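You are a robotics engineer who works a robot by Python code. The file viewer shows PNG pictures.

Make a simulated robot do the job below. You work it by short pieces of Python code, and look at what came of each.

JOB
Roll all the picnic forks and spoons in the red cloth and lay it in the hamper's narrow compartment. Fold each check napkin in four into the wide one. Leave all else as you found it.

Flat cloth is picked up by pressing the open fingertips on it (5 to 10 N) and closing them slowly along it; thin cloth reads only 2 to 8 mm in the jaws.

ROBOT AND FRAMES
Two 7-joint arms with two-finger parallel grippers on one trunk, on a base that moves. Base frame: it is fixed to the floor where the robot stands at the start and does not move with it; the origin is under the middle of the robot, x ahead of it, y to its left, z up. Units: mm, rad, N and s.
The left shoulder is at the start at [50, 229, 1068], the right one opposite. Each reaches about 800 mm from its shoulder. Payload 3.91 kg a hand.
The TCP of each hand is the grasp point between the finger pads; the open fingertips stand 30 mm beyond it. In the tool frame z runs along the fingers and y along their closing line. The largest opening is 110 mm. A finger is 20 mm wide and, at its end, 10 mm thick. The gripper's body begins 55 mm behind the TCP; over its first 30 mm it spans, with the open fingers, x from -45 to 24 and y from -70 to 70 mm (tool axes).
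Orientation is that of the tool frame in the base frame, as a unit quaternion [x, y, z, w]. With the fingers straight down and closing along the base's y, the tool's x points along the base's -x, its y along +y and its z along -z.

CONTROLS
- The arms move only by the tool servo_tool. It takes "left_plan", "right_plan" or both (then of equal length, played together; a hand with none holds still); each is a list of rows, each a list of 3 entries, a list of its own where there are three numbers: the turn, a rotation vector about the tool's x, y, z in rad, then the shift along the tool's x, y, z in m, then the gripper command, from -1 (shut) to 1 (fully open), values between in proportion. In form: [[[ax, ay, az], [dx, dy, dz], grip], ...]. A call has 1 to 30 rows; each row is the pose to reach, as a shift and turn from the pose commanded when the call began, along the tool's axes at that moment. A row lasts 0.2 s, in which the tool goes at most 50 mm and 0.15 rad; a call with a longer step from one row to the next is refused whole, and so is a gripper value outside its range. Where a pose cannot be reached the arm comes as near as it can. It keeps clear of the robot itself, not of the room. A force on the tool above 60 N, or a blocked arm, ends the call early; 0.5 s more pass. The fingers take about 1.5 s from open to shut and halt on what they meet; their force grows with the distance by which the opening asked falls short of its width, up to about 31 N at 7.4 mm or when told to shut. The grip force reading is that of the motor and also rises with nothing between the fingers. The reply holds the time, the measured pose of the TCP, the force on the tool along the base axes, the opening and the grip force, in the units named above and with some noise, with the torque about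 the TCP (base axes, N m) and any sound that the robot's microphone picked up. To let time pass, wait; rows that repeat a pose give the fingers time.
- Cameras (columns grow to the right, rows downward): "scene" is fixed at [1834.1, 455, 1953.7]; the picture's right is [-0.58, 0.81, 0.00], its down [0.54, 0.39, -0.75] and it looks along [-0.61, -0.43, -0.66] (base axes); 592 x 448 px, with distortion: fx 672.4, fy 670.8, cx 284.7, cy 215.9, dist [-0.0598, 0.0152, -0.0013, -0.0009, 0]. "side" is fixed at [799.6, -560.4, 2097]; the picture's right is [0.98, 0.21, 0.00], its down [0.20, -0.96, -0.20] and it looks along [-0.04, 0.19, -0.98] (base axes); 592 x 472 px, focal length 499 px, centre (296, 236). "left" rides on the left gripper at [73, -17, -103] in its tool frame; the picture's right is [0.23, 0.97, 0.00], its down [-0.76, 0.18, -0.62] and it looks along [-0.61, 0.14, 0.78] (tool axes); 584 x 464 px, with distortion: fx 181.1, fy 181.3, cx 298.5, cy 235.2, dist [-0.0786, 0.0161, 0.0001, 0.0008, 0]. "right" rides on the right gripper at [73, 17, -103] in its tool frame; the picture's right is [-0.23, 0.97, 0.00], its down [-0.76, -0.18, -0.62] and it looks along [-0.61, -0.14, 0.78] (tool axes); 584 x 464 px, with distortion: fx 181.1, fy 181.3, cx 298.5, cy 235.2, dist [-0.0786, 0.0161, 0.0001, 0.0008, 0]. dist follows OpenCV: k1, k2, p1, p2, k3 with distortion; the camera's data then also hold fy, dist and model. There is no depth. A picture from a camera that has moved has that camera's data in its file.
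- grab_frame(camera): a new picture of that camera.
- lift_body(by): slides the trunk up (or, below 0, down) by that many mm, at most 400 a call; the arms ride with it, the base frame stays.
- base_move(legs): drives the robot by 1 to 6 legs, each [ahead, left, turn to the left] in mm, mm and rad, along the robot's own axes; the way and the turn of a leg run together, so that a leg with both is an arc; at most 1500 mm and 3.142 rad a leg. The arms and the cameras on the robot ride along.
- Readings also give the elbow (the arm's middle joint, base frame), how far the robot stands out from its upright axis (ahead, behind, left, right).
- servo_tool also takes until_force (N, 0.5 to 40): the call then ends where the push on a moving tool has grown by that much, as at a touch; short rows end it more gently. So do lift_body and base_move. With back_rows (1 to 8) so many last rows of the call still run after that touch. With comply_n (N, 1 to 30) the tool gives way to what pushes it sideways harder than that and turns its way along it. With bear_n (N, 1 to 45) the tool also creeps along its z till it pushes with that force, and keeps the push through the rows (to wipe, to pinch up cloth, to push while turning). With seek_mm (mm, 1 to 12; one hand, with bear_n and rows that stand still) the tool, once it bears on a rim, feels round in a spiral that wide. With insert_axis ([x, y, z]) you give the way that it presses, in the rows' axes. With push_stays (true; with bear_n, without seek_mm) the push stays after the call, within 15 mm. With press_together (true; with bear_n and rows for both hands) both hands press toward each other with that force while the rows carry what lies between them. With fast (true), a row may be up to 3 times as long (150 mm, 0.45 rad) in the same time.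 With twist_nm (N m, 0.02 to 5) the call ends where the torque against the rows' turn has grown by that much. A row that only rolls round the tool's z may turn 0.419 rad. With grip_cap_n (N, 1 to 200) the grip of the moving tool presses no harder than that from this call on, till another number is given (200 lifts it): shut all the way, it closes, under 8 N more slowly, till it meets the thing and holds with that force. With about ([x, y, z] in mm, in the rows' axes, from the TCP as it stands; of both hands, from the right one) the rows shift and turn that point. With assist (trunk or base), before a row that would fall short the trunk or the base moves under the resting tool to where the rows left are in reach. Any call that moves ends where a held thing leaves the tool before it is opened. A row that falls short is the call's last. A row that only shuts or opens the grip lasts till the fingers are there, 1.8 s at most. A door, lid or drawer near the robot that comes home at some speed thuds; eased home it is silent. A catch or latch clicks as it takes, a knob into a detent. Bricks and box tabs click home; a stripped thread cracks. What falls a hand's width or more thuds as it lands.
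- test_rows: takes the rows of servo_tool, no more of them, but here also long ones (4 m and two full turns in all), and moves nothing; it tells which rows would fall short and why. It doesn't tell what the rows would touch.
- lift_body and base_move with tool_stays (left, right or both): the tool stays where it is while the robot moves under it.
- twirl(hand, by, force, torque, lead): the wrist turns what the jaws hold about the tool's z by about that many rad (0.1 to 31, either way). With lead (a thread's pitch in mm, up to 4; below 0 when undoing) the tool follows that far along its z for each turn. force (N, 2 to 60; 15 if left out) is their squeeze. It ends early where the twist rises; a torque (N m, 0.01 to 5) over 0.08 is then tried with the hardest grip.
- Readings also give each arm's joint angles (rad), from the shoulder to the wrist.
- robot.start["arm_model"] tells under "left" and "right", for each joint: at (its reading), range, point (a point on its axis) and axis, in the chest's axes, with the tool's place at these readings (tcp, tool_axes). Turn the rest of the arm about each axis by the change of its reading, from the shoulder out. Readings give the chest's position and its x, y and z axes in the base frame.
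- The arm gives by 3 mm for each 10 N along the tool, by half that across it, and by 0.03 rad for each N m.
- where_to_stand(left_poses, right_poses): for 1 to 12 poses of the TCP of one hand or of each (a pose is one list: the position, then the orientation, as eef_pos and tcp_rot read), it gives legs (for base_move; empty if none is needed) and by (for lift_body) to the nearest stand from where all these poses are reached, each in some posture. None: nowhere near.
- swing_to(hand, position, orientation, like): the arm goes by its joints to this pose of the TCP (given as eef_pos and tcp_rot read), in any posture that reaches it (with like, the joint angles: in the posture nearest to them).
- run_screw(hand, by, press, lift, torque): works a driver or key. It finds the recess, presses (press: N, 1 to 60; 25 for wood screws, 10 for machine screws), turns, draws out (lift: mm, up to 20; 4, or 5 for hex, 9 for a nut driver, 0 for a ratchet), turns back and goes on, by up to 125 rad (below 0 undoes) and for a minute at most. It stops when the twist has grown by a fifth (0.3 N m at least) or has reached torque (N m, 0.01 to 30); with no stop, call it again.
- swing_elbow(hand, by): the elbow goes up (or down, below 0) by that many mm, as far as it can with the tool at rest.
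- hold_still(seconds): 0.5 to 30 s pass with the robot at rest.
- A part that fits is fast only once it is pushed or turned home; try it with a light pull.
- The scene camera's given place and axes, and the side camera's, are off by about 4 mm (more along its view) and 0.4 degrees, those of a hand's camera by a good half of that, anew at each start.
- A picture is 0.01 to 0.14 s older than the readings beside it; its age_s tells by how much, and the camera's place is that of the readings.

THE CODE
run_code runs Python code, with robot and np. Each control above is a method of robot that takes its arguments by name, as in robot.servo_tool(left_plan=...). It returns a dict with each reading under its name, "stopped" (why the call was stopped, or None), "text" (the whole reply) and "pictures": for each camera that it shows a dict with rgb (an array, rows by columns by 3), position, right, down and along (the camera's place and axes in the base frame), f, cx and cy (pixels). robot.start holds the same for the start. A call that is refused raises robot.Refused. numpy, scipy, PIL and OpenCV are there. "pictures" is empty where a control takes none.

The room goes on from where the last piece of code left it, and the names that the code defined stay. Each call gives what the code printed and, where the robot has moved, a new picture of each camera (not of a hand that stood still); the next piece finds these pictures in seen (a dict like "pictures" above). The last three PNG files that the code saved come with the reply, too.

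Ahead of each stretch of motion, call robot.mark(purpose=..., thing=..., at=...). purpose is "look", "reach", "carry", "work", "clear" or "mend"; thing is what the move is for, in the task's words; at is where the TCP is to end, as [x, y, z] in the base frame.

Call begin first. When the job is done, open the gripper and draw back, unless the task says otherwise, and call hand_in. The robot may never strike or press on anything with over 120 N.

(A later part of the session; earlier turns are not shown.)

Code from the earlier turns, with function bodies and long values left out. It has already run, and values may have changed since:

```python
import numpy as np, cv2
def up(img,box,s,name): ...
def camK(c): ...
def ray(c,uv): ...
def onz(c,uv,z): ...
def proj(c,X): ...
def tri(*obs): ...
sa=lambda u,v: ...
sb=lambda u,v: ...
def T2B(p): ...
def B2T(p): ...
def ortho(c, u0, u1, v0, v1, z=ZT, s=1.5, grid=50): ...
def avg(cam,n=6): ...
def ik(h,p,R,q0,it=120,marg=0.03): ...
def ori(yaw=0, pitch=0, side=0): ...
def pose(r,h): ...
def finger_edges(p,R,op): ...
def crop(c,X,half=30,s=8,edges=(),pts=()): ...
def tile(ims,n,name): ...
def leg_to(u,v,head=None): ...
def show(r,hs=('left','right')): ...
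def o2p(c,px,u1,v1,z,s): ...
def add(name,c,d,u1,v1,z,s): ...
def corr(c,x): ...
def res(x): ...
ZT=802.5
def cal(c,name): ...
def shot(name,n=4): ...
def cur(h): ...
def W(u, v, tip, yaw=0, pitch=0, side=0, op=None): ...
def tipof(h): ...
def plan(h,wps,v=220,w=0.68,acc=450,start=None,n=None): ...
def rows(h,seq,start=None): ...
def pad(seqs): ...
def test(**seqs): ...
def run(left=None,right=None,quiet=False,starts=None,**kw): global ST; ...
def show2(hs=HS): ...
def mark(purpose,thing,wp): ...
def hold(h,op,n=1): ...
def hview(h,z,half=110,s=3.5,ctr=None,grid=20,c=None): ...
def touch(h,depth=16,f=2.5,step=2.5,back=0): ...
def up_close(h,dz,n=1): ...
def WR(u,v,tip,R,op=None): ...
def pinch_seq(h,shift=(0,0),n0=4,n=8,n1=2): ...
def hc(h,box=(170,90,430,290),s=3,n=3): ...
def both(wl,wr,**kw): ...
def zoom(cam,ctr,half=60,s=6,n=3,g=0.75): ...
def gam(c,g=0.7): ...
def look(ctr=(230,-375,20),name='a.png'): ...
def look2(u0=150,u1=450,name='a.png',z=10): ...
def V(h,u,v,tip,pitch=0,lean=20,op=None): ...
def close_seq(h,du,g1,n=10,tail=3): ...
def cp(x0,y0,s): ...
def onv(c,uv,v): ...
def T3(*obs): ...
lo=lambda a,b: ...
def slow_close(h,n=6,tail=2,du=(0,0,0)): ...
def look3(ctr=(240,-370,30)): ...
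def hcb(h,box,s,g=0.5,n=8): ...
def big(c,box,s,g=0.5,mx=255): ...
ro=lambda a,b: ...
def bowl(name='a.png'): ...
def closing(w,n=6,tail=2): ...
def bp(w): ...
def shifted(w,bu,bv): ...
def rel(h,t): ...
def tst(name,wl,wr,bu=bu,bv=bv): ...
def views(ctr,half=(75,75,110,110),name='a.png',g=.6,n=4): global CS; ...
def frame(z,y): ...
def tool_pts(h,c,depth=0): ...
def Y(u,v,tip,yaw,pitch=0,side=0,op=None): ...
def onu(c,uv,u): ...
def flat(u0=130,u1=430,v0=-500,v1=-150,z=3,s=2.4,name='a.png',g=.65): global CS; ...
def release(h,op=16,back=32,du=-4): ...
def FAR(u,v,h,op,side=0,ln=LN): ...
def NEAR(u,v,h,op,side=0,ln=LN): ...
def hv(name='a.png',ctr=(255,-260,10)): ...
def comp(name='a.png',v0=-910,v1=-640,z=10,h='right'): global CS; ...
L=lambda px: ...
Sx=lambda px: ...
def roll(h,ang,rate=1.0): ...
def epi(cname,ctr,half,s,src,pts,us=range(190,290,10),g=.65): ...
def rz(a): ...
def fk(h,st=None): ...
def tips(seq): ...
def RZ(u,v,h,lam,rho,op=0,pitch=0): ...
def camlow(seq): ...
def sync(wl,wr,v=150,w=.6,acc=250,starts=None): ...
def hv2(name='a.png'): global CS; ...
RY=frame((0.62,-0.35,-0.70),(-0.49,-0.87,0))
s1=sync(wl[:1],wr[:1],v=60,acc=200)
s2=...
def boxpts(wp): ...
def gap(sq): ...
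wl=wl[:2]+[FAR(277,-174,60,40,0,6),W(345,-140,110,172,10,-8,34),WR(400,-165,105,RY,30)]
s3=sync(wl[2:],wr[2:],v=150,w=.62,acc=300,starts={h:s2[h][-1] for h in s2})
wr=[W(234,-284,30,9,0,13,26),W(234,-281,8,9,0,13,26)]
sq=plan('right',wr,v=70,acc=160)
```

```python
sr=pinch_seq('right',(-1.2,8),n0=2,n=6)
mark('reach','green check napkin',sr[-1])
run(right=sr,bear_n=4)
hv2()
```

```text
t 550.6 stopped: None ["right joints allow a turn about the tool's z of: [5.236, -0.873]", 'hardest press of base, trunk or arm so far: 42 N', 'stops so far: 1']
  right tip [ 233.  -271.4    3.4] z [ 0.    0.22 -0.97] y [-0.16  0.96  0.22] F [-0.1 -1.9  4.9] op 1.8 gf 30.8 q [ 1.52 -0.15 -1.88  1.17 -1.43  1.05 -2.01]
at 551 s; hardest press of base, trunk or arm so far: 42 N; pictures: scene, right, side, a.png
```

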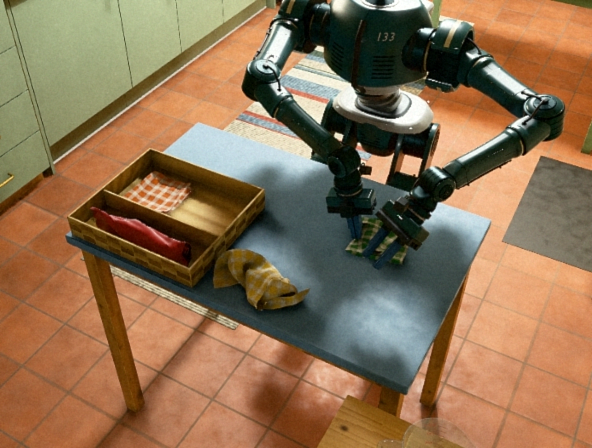

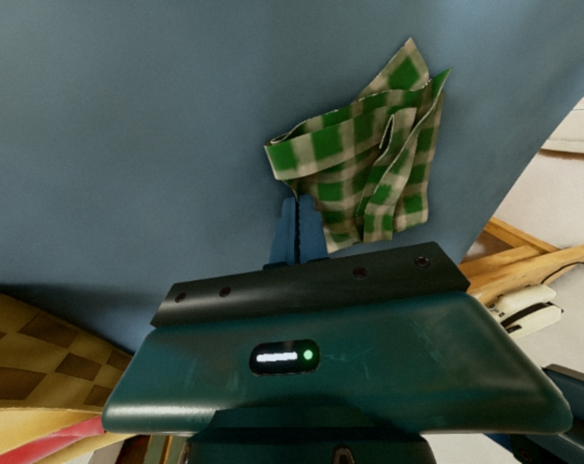

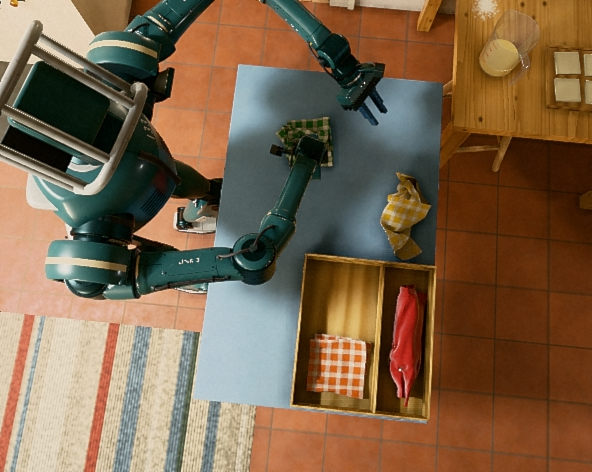

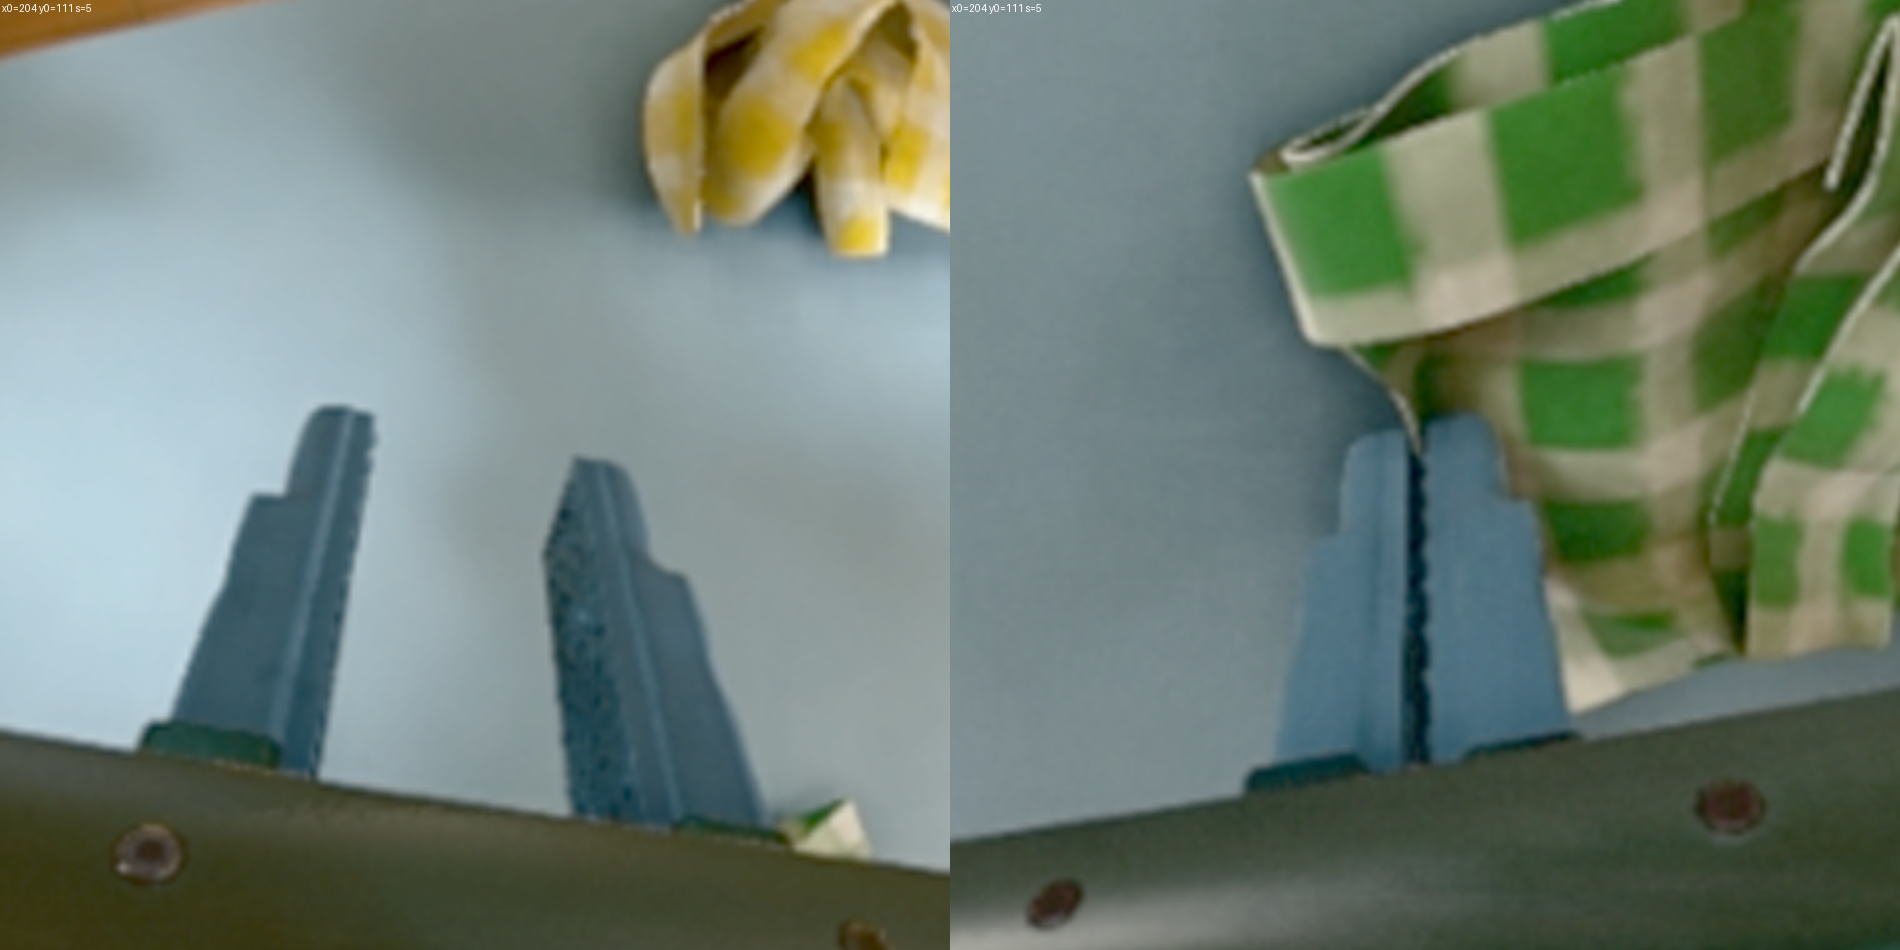

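```python
CS={k:shot(k,6) for k in('side','scene','left','right')}
X=T2B([175,-180,ZT+15])
tile([crop(gam(CS['right'],.6),X,46,8),crop(gam(CS['side'],.7),X,23,16),crop(gam(CS['scene'],.6),X,23,16)],2,'a.png')
```

```text
at 551 s; hardest press of base, trunk or arm so far: 42 N; pictures: a.png
```

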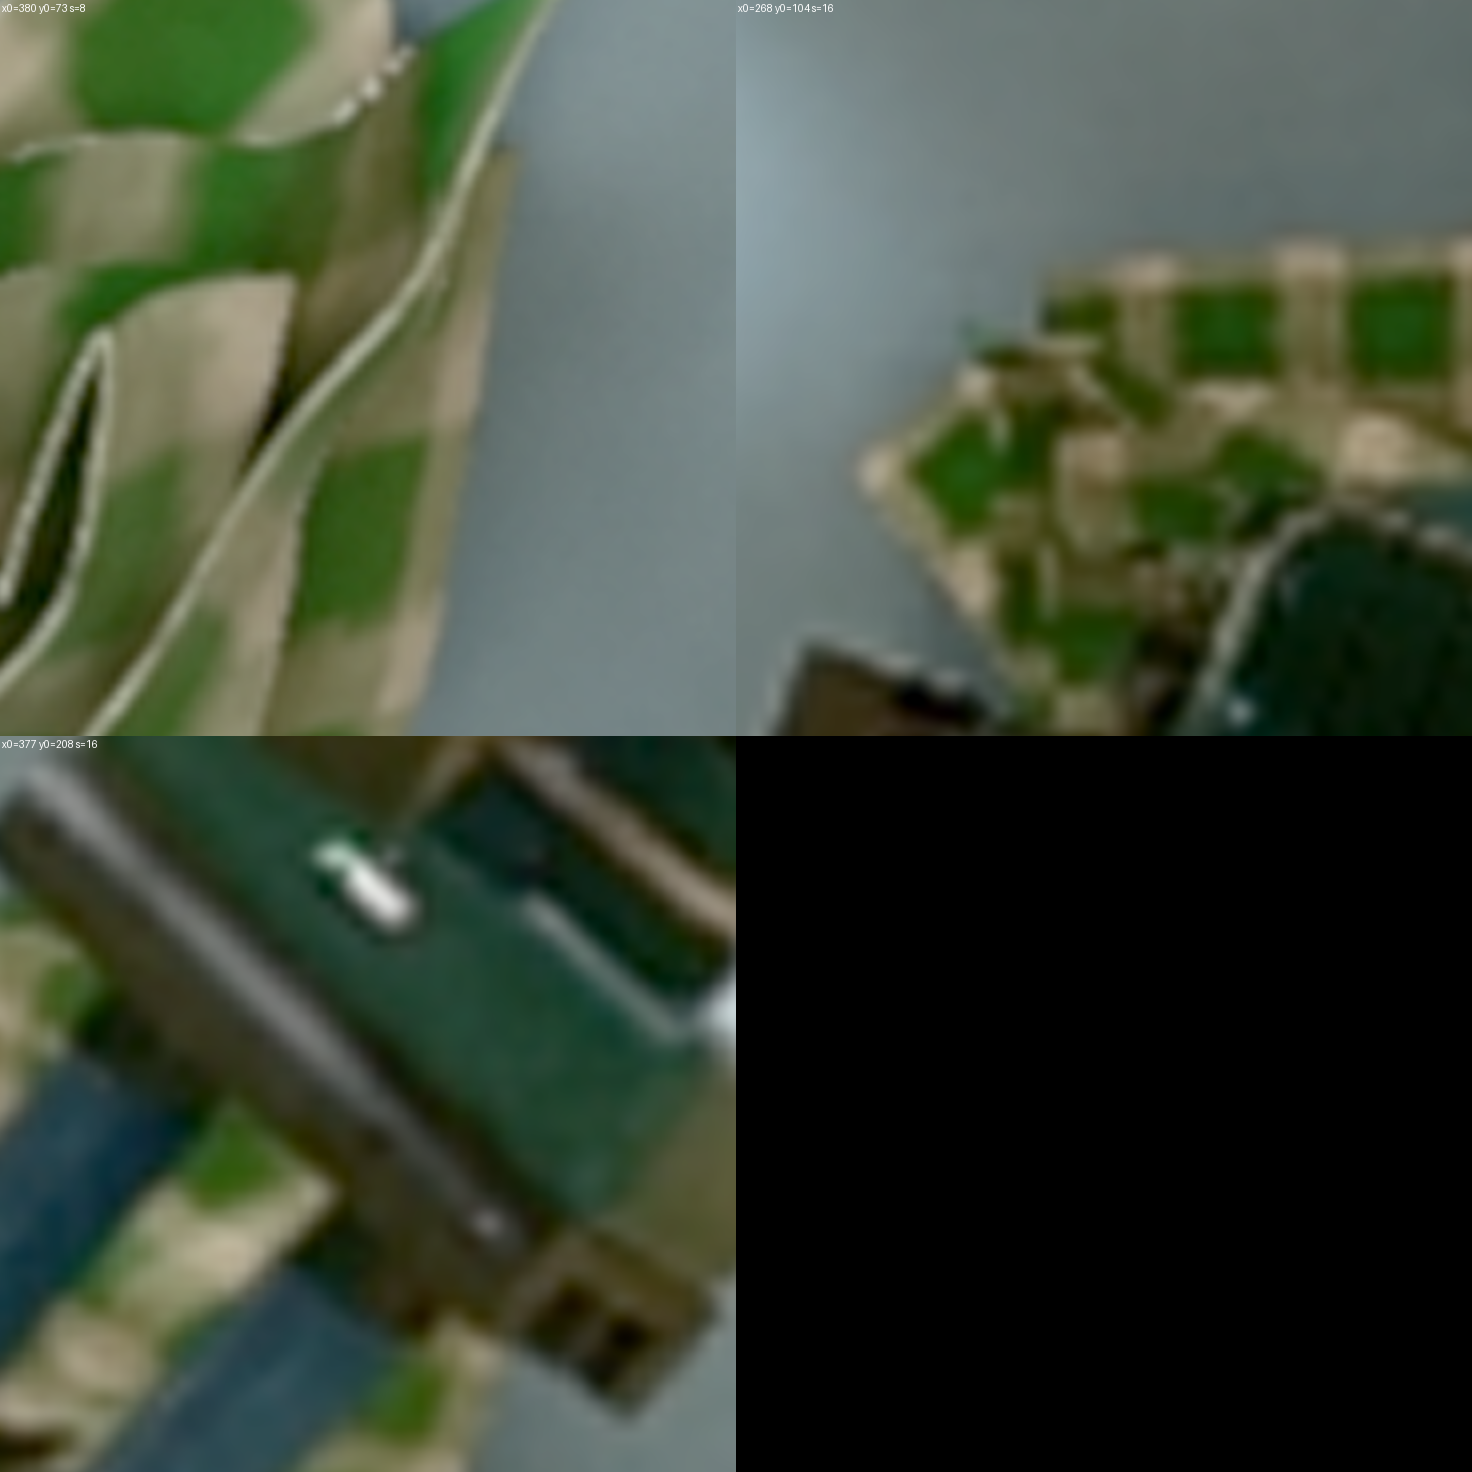

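```python
tile([crop(gam(CS['right'],.6),T2B([185,-195,ZT+15]),95,8)],1,'a.png')
fr=cp(380,73,8);fs=cp(268,104,16)
for nm,a,b in [('C',(560,-30),(962,325)),('D',(518,150),(1040,268)),('ridge',(297,277),(1060,430)),('hem1',(430,260),(1075,345)),('hem2',(270,450),(1150,410))]:
    print(nm,T3((CS['right'],fr(*a)),(CS['side'],fs(b[0]-736,b[1]))))
```

```text
C (array([ 148.1, -172.3,   14.7]), [0.4, 0.4])
D (array([ 159.4, -153.2,   -1.8]), [0.5, 0.5])
ridge (array([ 167. , -190.4,   16. ]), [0.7, 0.7])
hem1 (array([ 167.2, -172.2,   10.6]), [0.2, 0.2])
hem2 (array([ 181.5, -182.4,    9. ]), [0.6, 0.6])
at 551 s; hardest press of base, trunk or arm so far: 42 N; pictures: a.png
```

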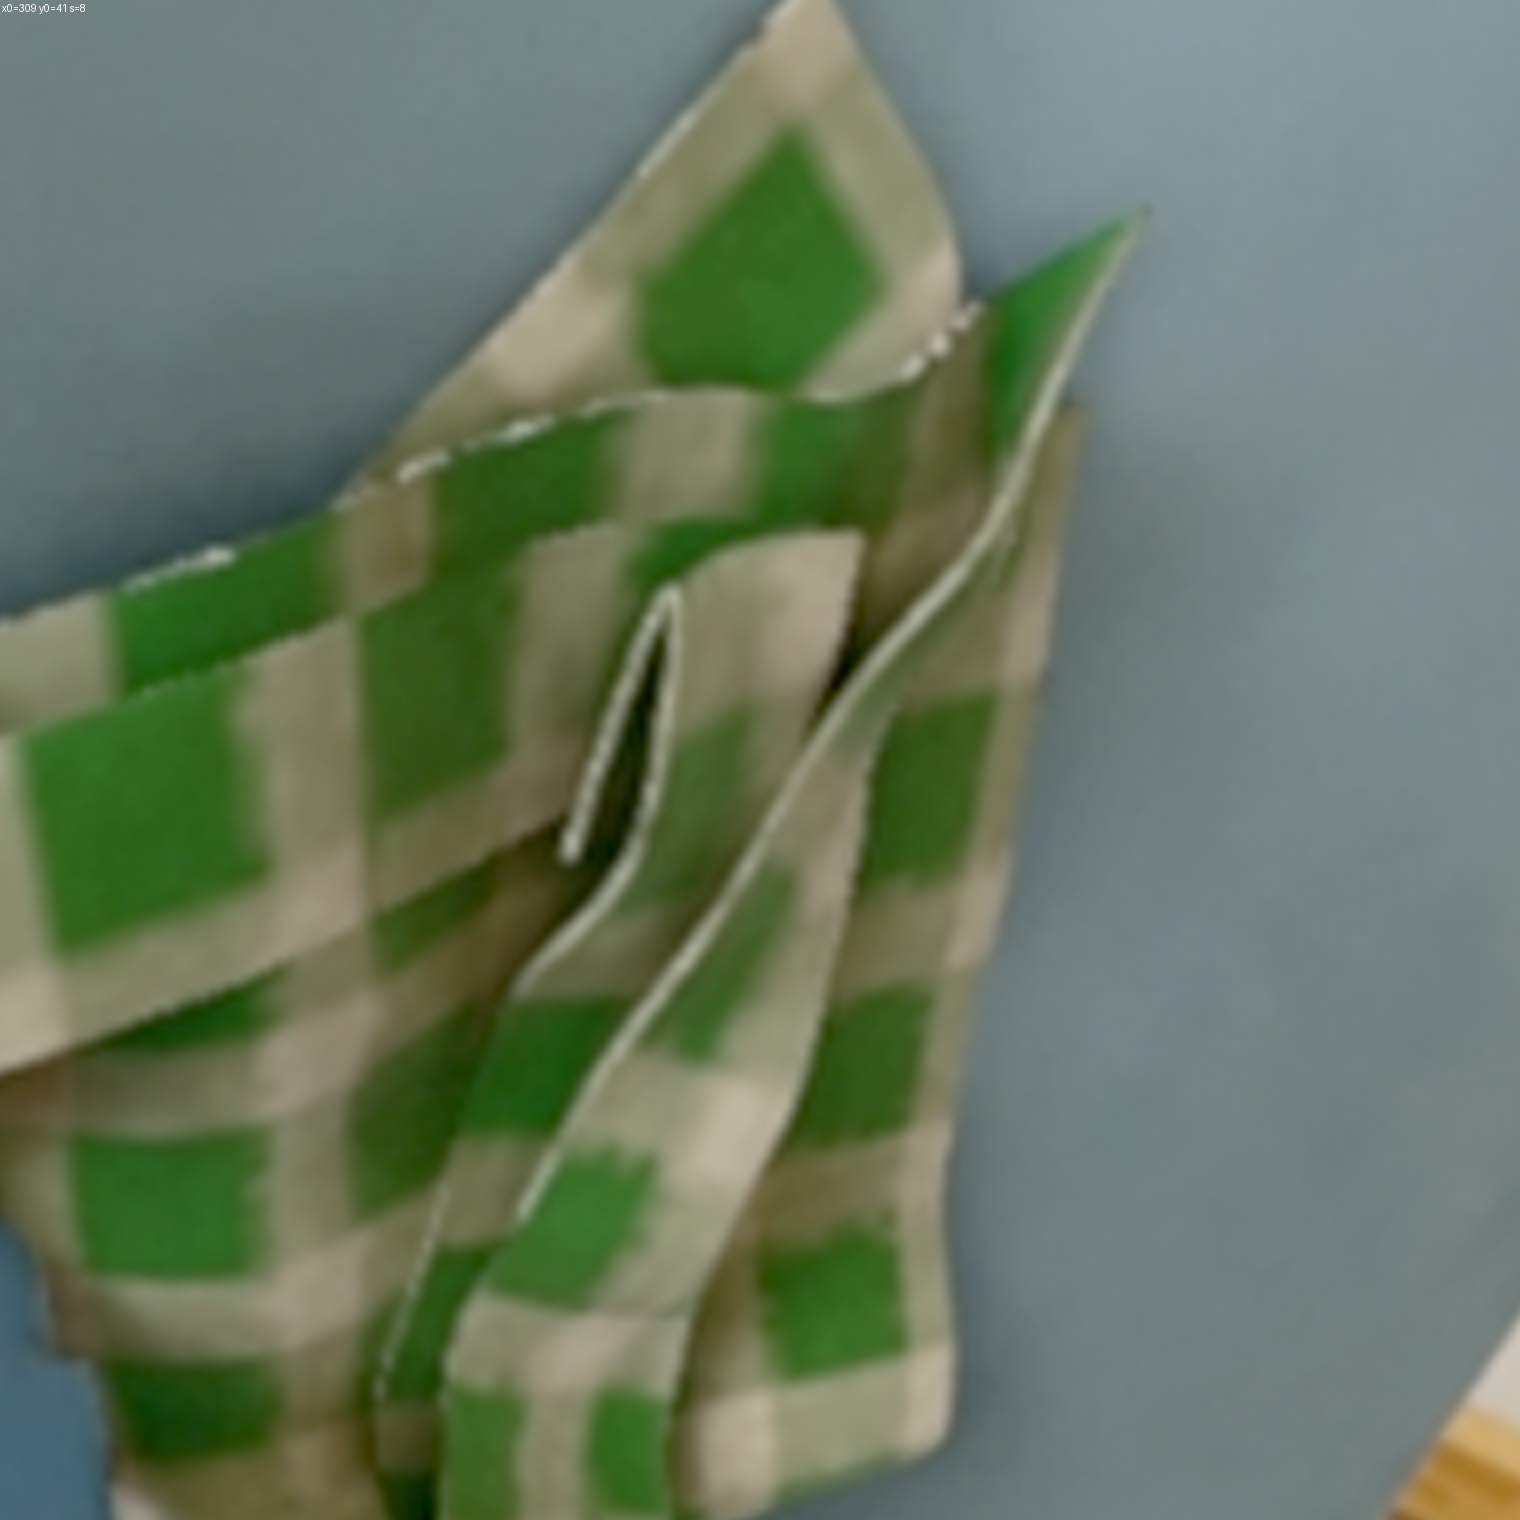

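```python
RC=frame((0.55,-0.28,-0.78),(0,-0.93,0.36));print(RC.round(2))
p,R=cur('right')
aR=[(p+[0,-3,1],R,10.),(p+[0,-5,3],R,20.)]
aL=hold('left',30,2)
wr=[W(233,-285,50,5,0,14,30),W(228,-390,135,-35,0,38,38),W(220,-470,185,-70,0,68,44),V('right',215,-520,205,0,88,44)]
tipC=np.array([157,-172,16.])
wl=[WR(390,-150,112,RY,30),WR(290,-125,125,frame((0.58,-0.32,-0.75),(-.25,-.95,.15)),28),WR(160,-135,110,RC,26),WR(*(tipC-50*RC[:,2]),RC,26)]
s3=sync(wl,wr,v=190,w=.66,acc=330,starts={'left':aL[-1],'right':aR[-1]})
sq={'left':aL+s3['left'],'right':aR+s3['right']}
print(gap(sq));test(**sq)
```

```text
[[ 0.83  0.01  0.55]
 [ 0.2  -0.94 -0.28]
 [ 0.52  0.34 -0.78]]
[49, 51, 52, 62, 76, 97, 127, 153, 178, 204, 230, 257, 284, 312, 339, 360, 372, 385, 397, 408, 411, 411]
22 rows: left hand would fall short: row 20, 21, 22 (row 20: joint 4 at its end (1 is at the shoulder); short by 19.0 mm and 0.0 rad; the last pose is in reach with the trunk moved by 50.0 mm; with assist the robot looks for a place from which the rows are in reach)
at 551 s; hardest press of base, trunk or arm so far: 42 N; pictures: scene, side
```

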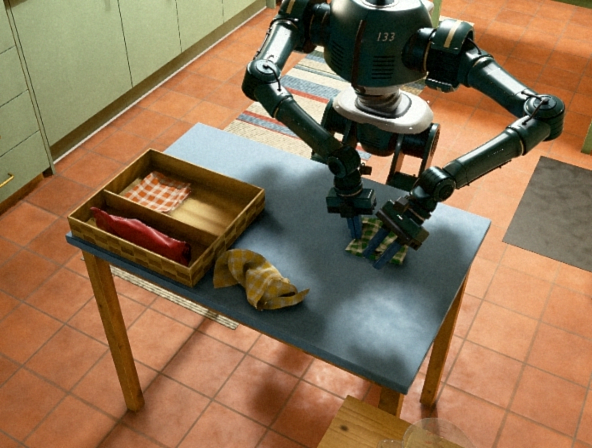

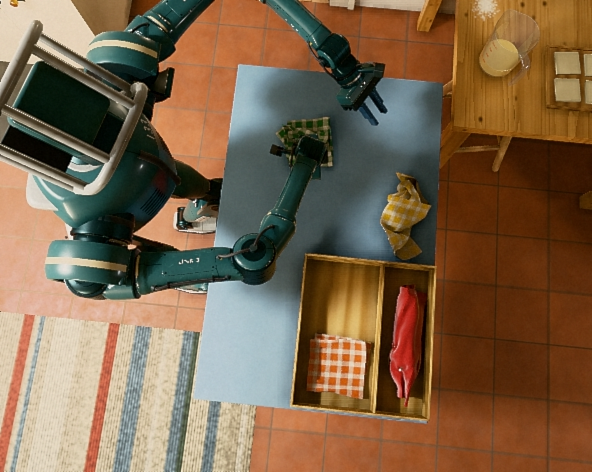

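```python
RC=frame((0.38,-0.32,-0.87),(0,-0.93,0.36))
wl=[WR(390,-150,112,RY,30),WR(290,-128,118,frame((0.5,-0.33,-0.8),(-.25,-.95,.15)),28),WR(180,-142,95,RC,26),WR(*(tipC-48*RC[:,2]),RC,26)]
s3=sync(wl,wr,v=190,w=.66,acc=330,starts={'left':aL[-1],'right':aR[-1]})
sq={'left':aL+s3['left'],'right':aR+s3['right']}
print(gap(sq));test(**sq)
```

```text
[49, 51, 52, 62, 75, 96, 126, 152, 176, 202, 228, 253, 278, 303, 327, 349, 367, 380, 393, 405, 411, 413]
22 rows: every row is in reach
at 551 s; hardest press of base, trunk or arm so far: 42 N; pictures: scene, side
```

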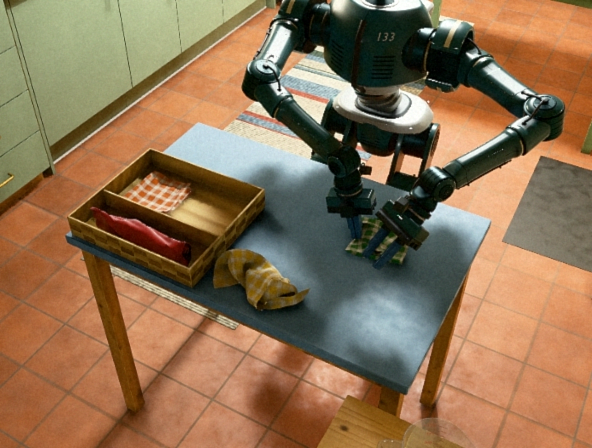

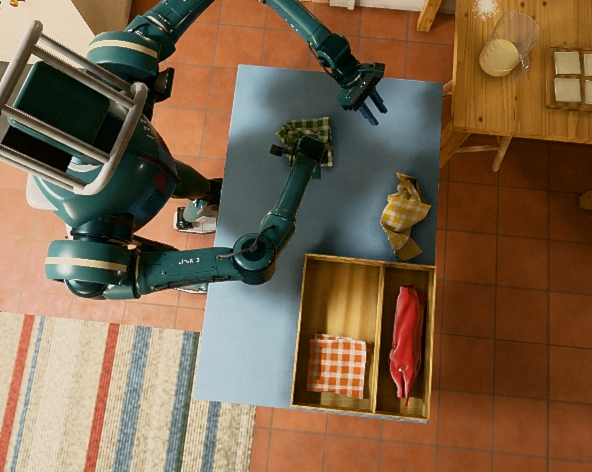

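```python
CYL=CS['left'];CR0=CS['right']
mark('mend','green check napkin',wl[-1])
run(**sq);print(fk('right').round(0)[3:6],fk('left').round(0)[3:6])
views((165,-178,18),(25,25,55,30),'a.png',g=.6,n=5)
```

```text
t 555.5 stopped: None ["left joints allow a turn about the tool's z of: [3.84, -2.094]", "right joints allow a turn about the tool's z of: [5.411, -1.92]", 'hardest press of base, trunk or arm so far: 42 N', 'stops so far: 1']
  left tip [ 138.9 -156.7   57.8] z [ 0.38 -0.32 -0.87] y [ 0.01 -0.94  0.35] F [-0.3 -0.7  0.8] op 27.3 gf 0.0 q [ 1.57  1.62 -1.91  2.41 -1.91  0.83  0.93]
  right tip [ 215.3 -520.7  202.9] z [ 0.    1.   -0.03] y [ 1. -0. -0.] F [-0.3 -3.   0. ] op 45.0 gf 0.1 q [ 1.02  1.09 -1.25  1.83 -0.24  0.85 -1.68]
[[ -21. -923.  248.]
 [  63. -874.  232.]
 [ 215. -740.  210.]] [[-159.  111.  321.]
 [ -82.   58.  294.]
 [  55.  -87.  249.]]
at 555 s; hardest press of base, trunk or arm so far: 42 N; pictures: scene, right, left, side, a.png
```

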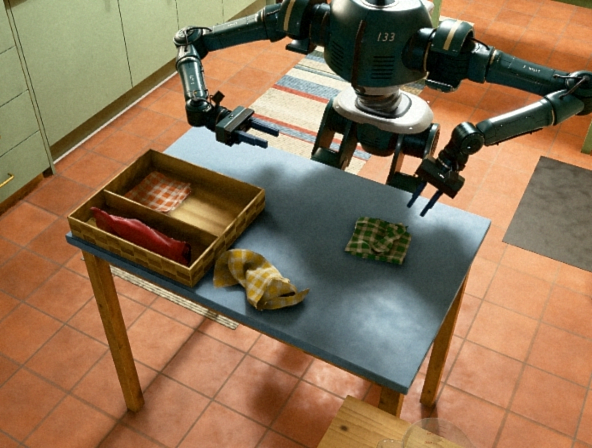

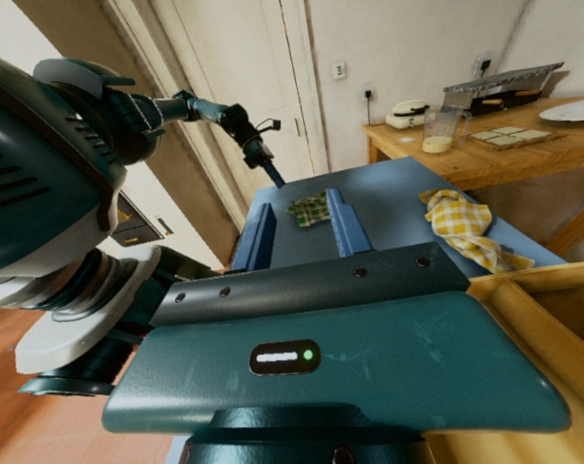

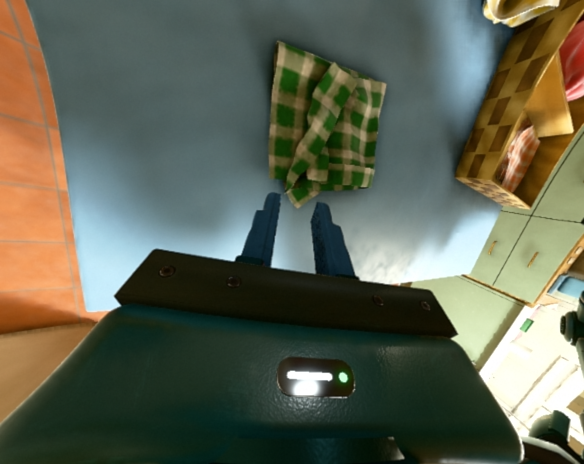

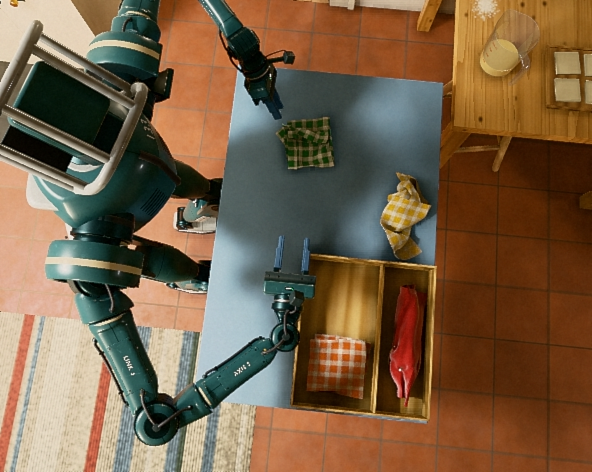

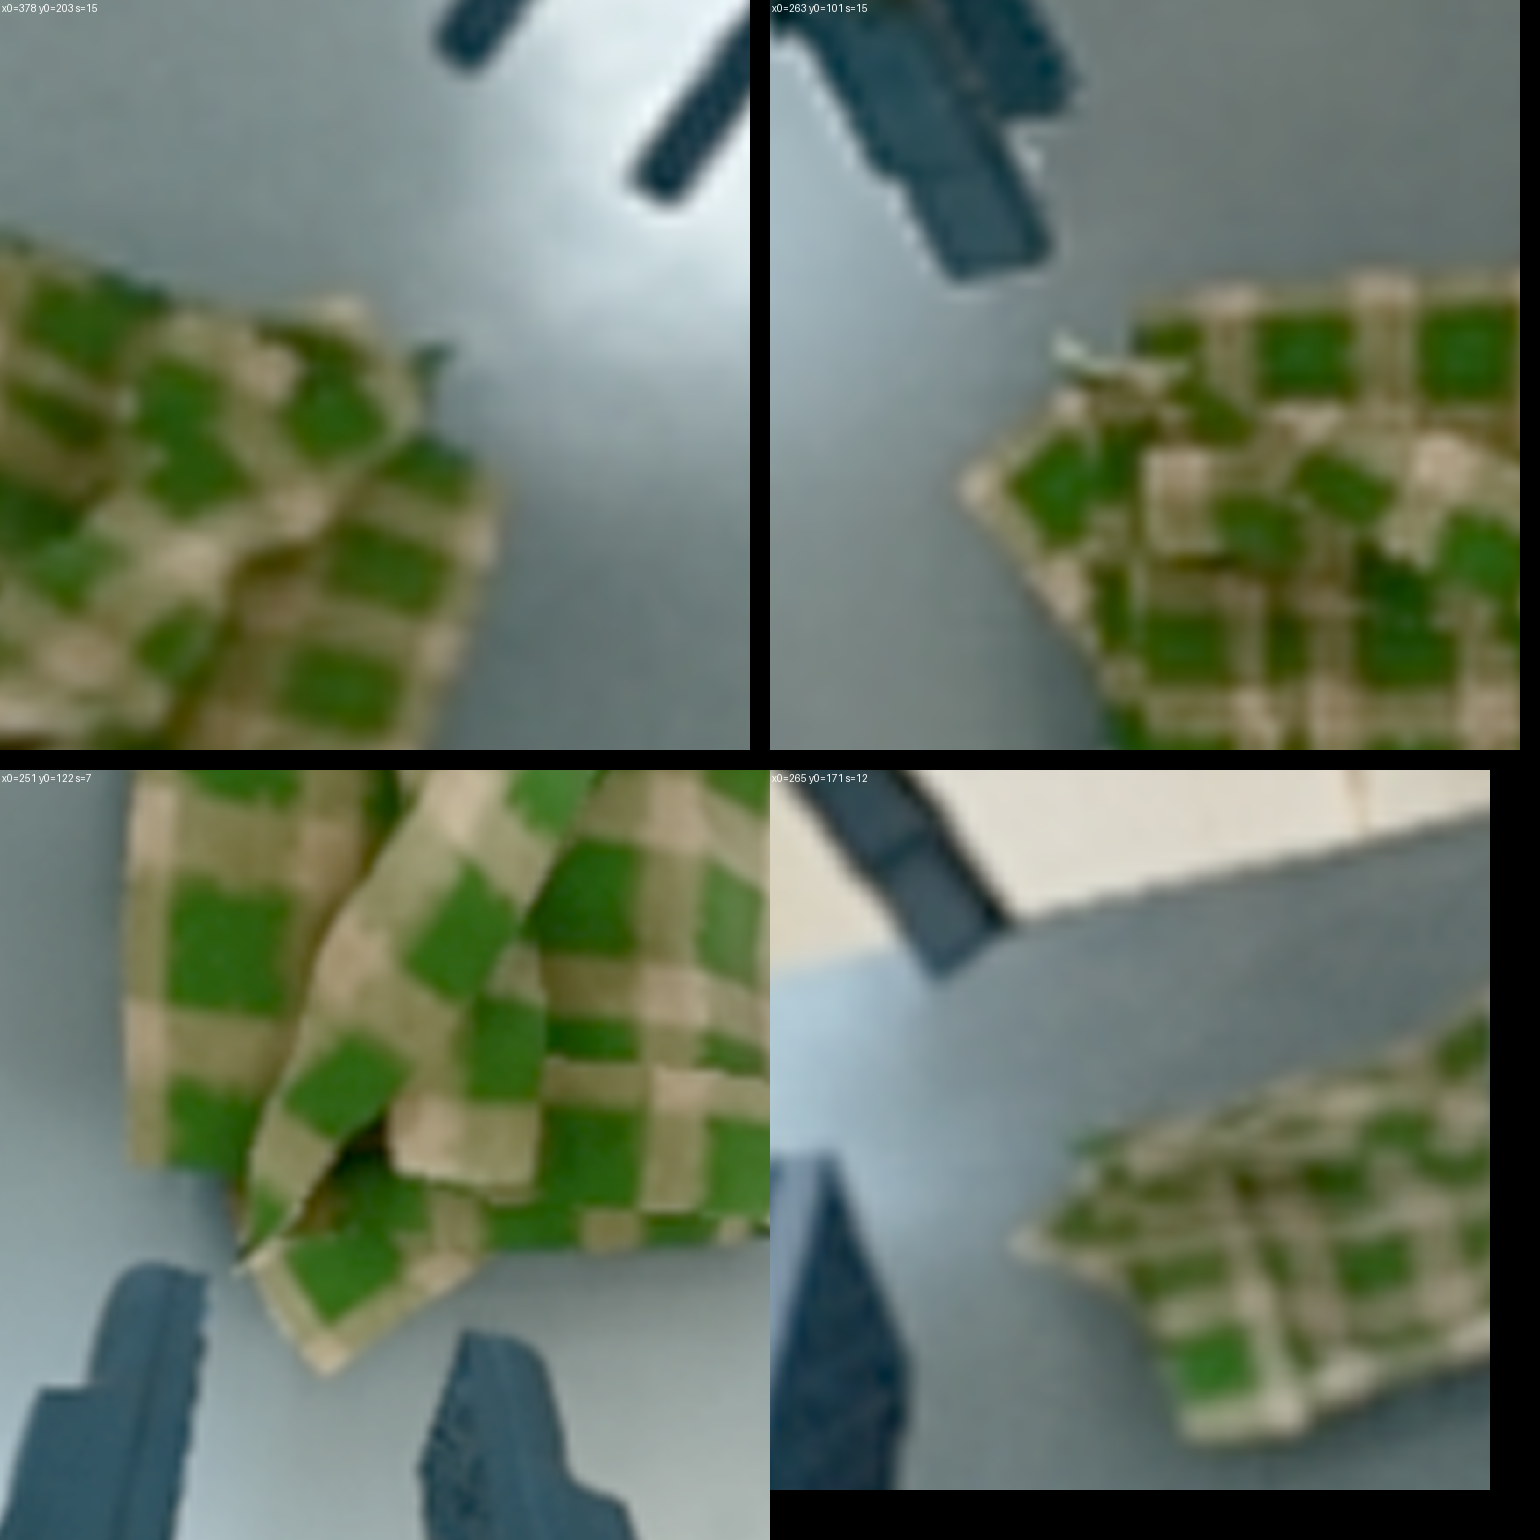

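```python
fc=cp(378,203,15);fs=cp(263,101,15);fl=cp(251,122,7);fr=cp(265,171,12)
for nm,c,s_,l,r in [('C',(455,343),(1058,338),(238,1272),(1072,1145)),('A',(340,292),(958,487),(327,1375),(1010,1243)),('D',(505,478),(1133,305),(130,1168),None),('sq',(330,410),(1215,410),(345,1085),None)]:
    o=[(CS['scene'],fc(*c)),(CS['side'],fs(s_[0]-770,s_[1]))]
    X,e=T3(*o);print(nm,X,e,'L ray at that height',(B2T(onz(CS['left'],fl(l[0],l[1]-770),ZT+X[2]))-[0,0,ZT]).round(1))
```

```text
C [ 147.8 -170.5   15.6] [0.1, 0.1] L ray at that height [ 144.3 -158.8   15.6]
A [ 131.7 -195.9    3.2] [0.2, 0.2] L ray at that height [ 129.7 -183.     3.2]
D [ 159.5 -155.6    0.8] [0.4, 0.4] L ray at that height [ 155.6 -144.4    0.8]
sq [ 177.3 -182.2   18.7] [0.7, 0.7] L ray at that height [ 173.4 -168.1   18.7]
at 555 s; hardest press of base, trunk or arm so far: 42 N; pictures: none, as the robot has not moved
```

```python
tipC=np.array([152.5,-161.5,5.5])
wl=[WR(*(tipC-22*RC[:,2]),RC,23),WR(*tipC,RC,22)]
sq=plan('left',wl,v=60,acc=140)
mark('reach','green check napkin',wl[-1])
run(left=sq)
views((158,-170,12),(25,25,55,30),'a.png',g=.6,n=3)
```

```text
t 557.1 stopped: None ["left joints allow a turn about the tool's z of: [4.014, -1.92]", 'hardest press of base, trunk or arm so far: 42 N', 'stops so far: 1']
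  left tip [ 153.5 -161.6    6. ] z [ 0.38 -0.32 -0.87] y [ 0.01 -0.94  0.35] F [-1.1  0.6  3.8] op 21.3 gf 0.2 q [ 1.48  1.49 -2.02  2.29 -2.08  0.68  1.04]
at 557 s; hardest press of base, trunk or arm so far: 42 N; pictures: scene, left, side, a.png
```

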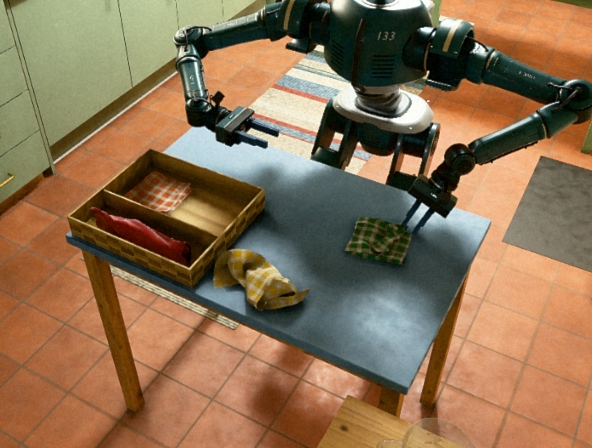

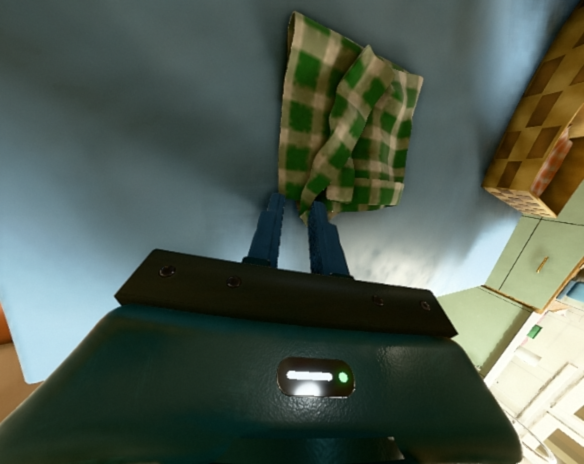

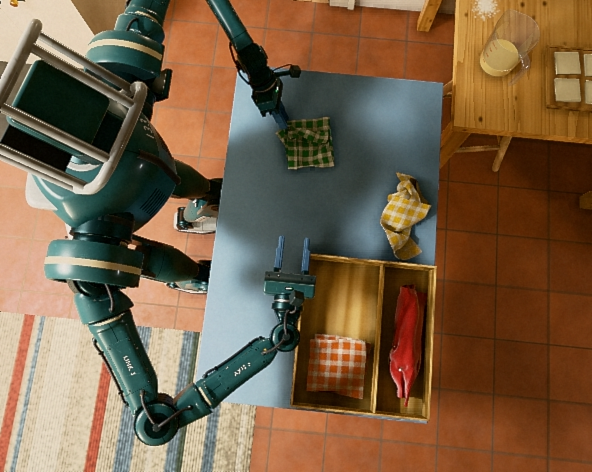

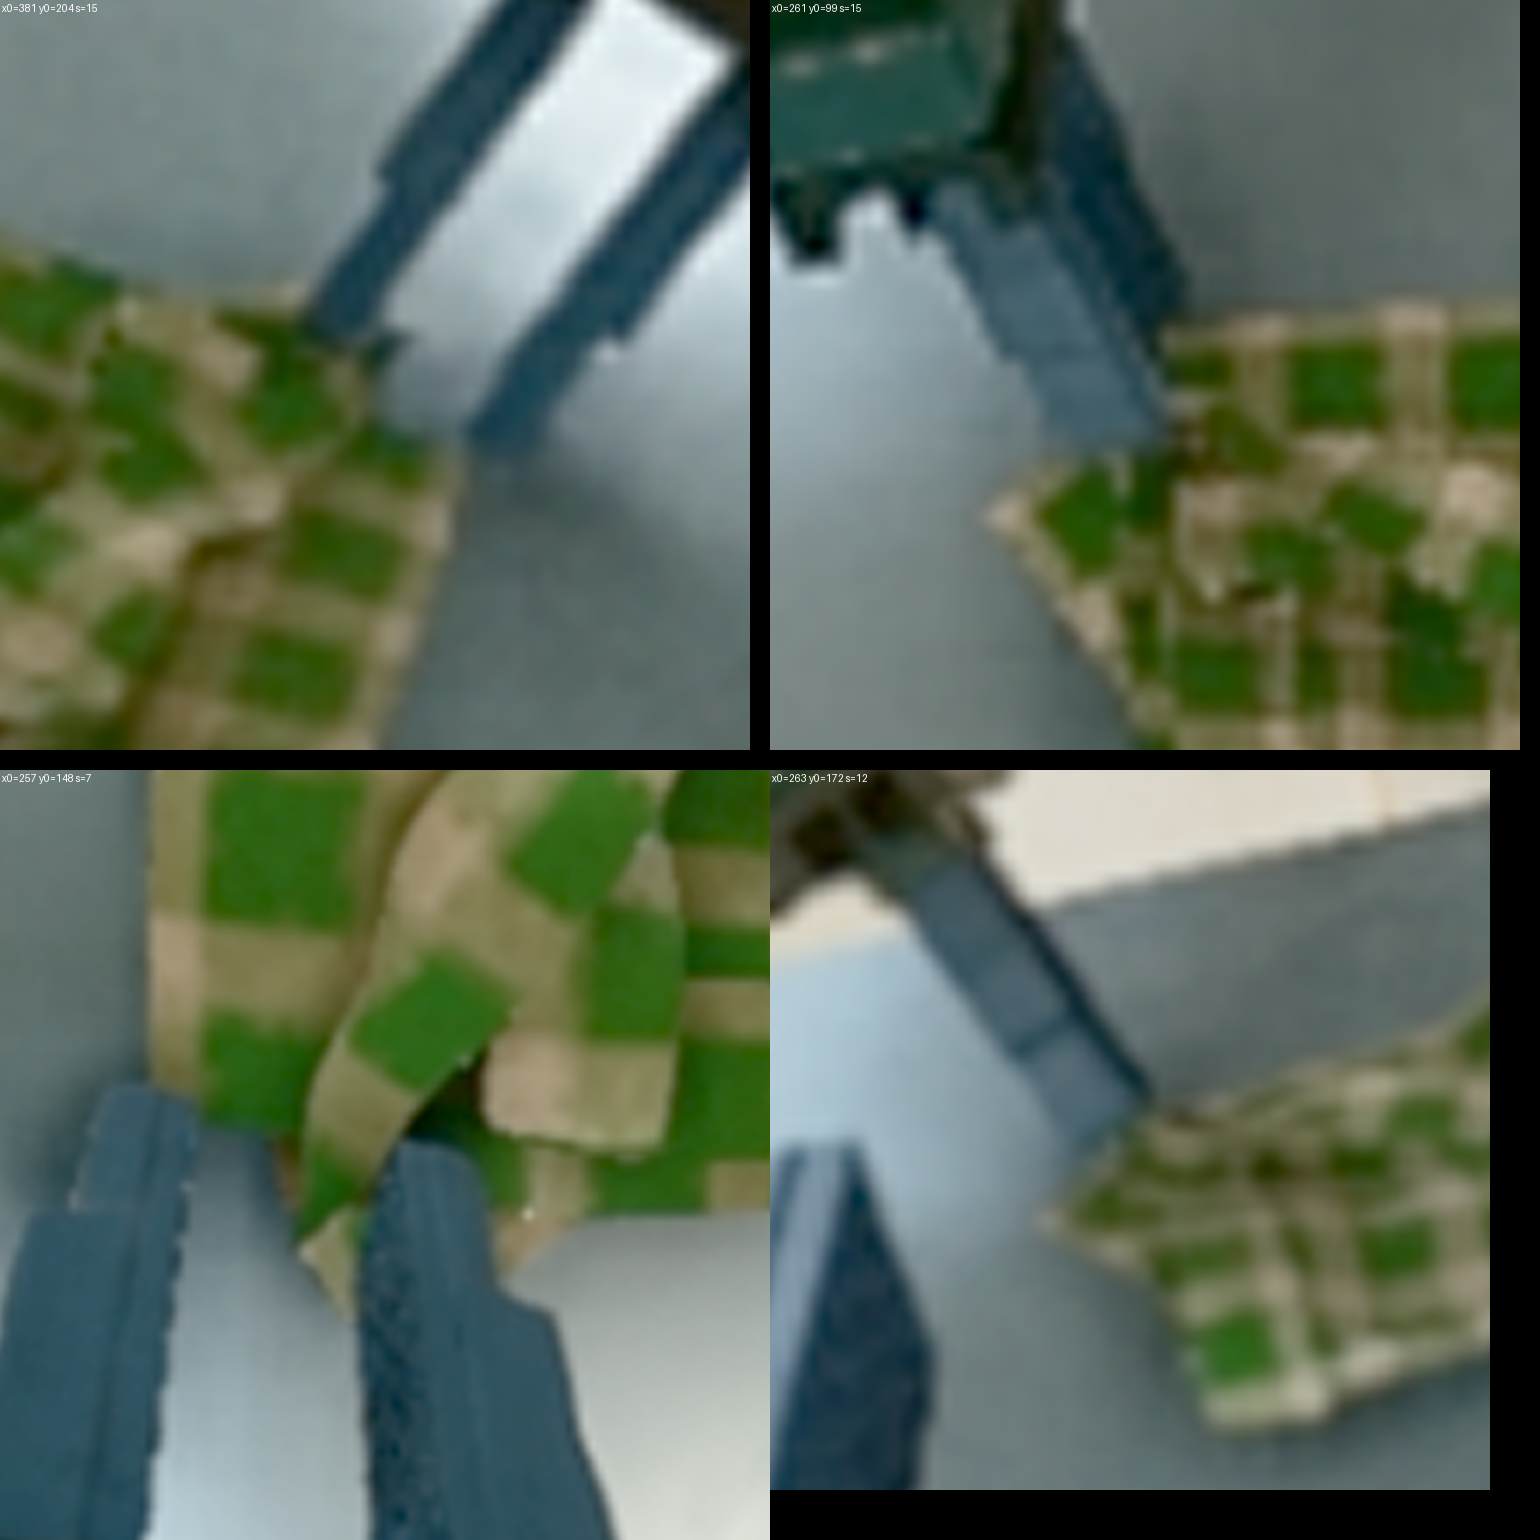

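```python
sl=slow_close('left',n=4,tail=3,du=(1.5,-3,1.5))
mark('reach','green check napkin',sl[-1])
run(left=sl)
views((158,-170,12),(25,25,55,30),'a.png',g=.6,n=3)
```

```text
t 559.6 stopped: None ["left joints allow a turn about the tool's z of: [4.014, -1.92]", 'hardest press of base, trunk or arm so far: 42 N', 'stops so far: 1']
  left tip [ 154.5 -164.5    6.9] z [ 0.38 -0.32 -0.87] y [ 0.01 -0.94  0.35] F [ 0.1 -0.3  0.9] op 1.3 gf 31.0 q [ 1.48  1.48 -2.02  2.29 -2.09  0.68  1.05]
at 560 s; hardest press of base, trunk or arm so far: 42 N; pictures: scene, left, side, a.png
```

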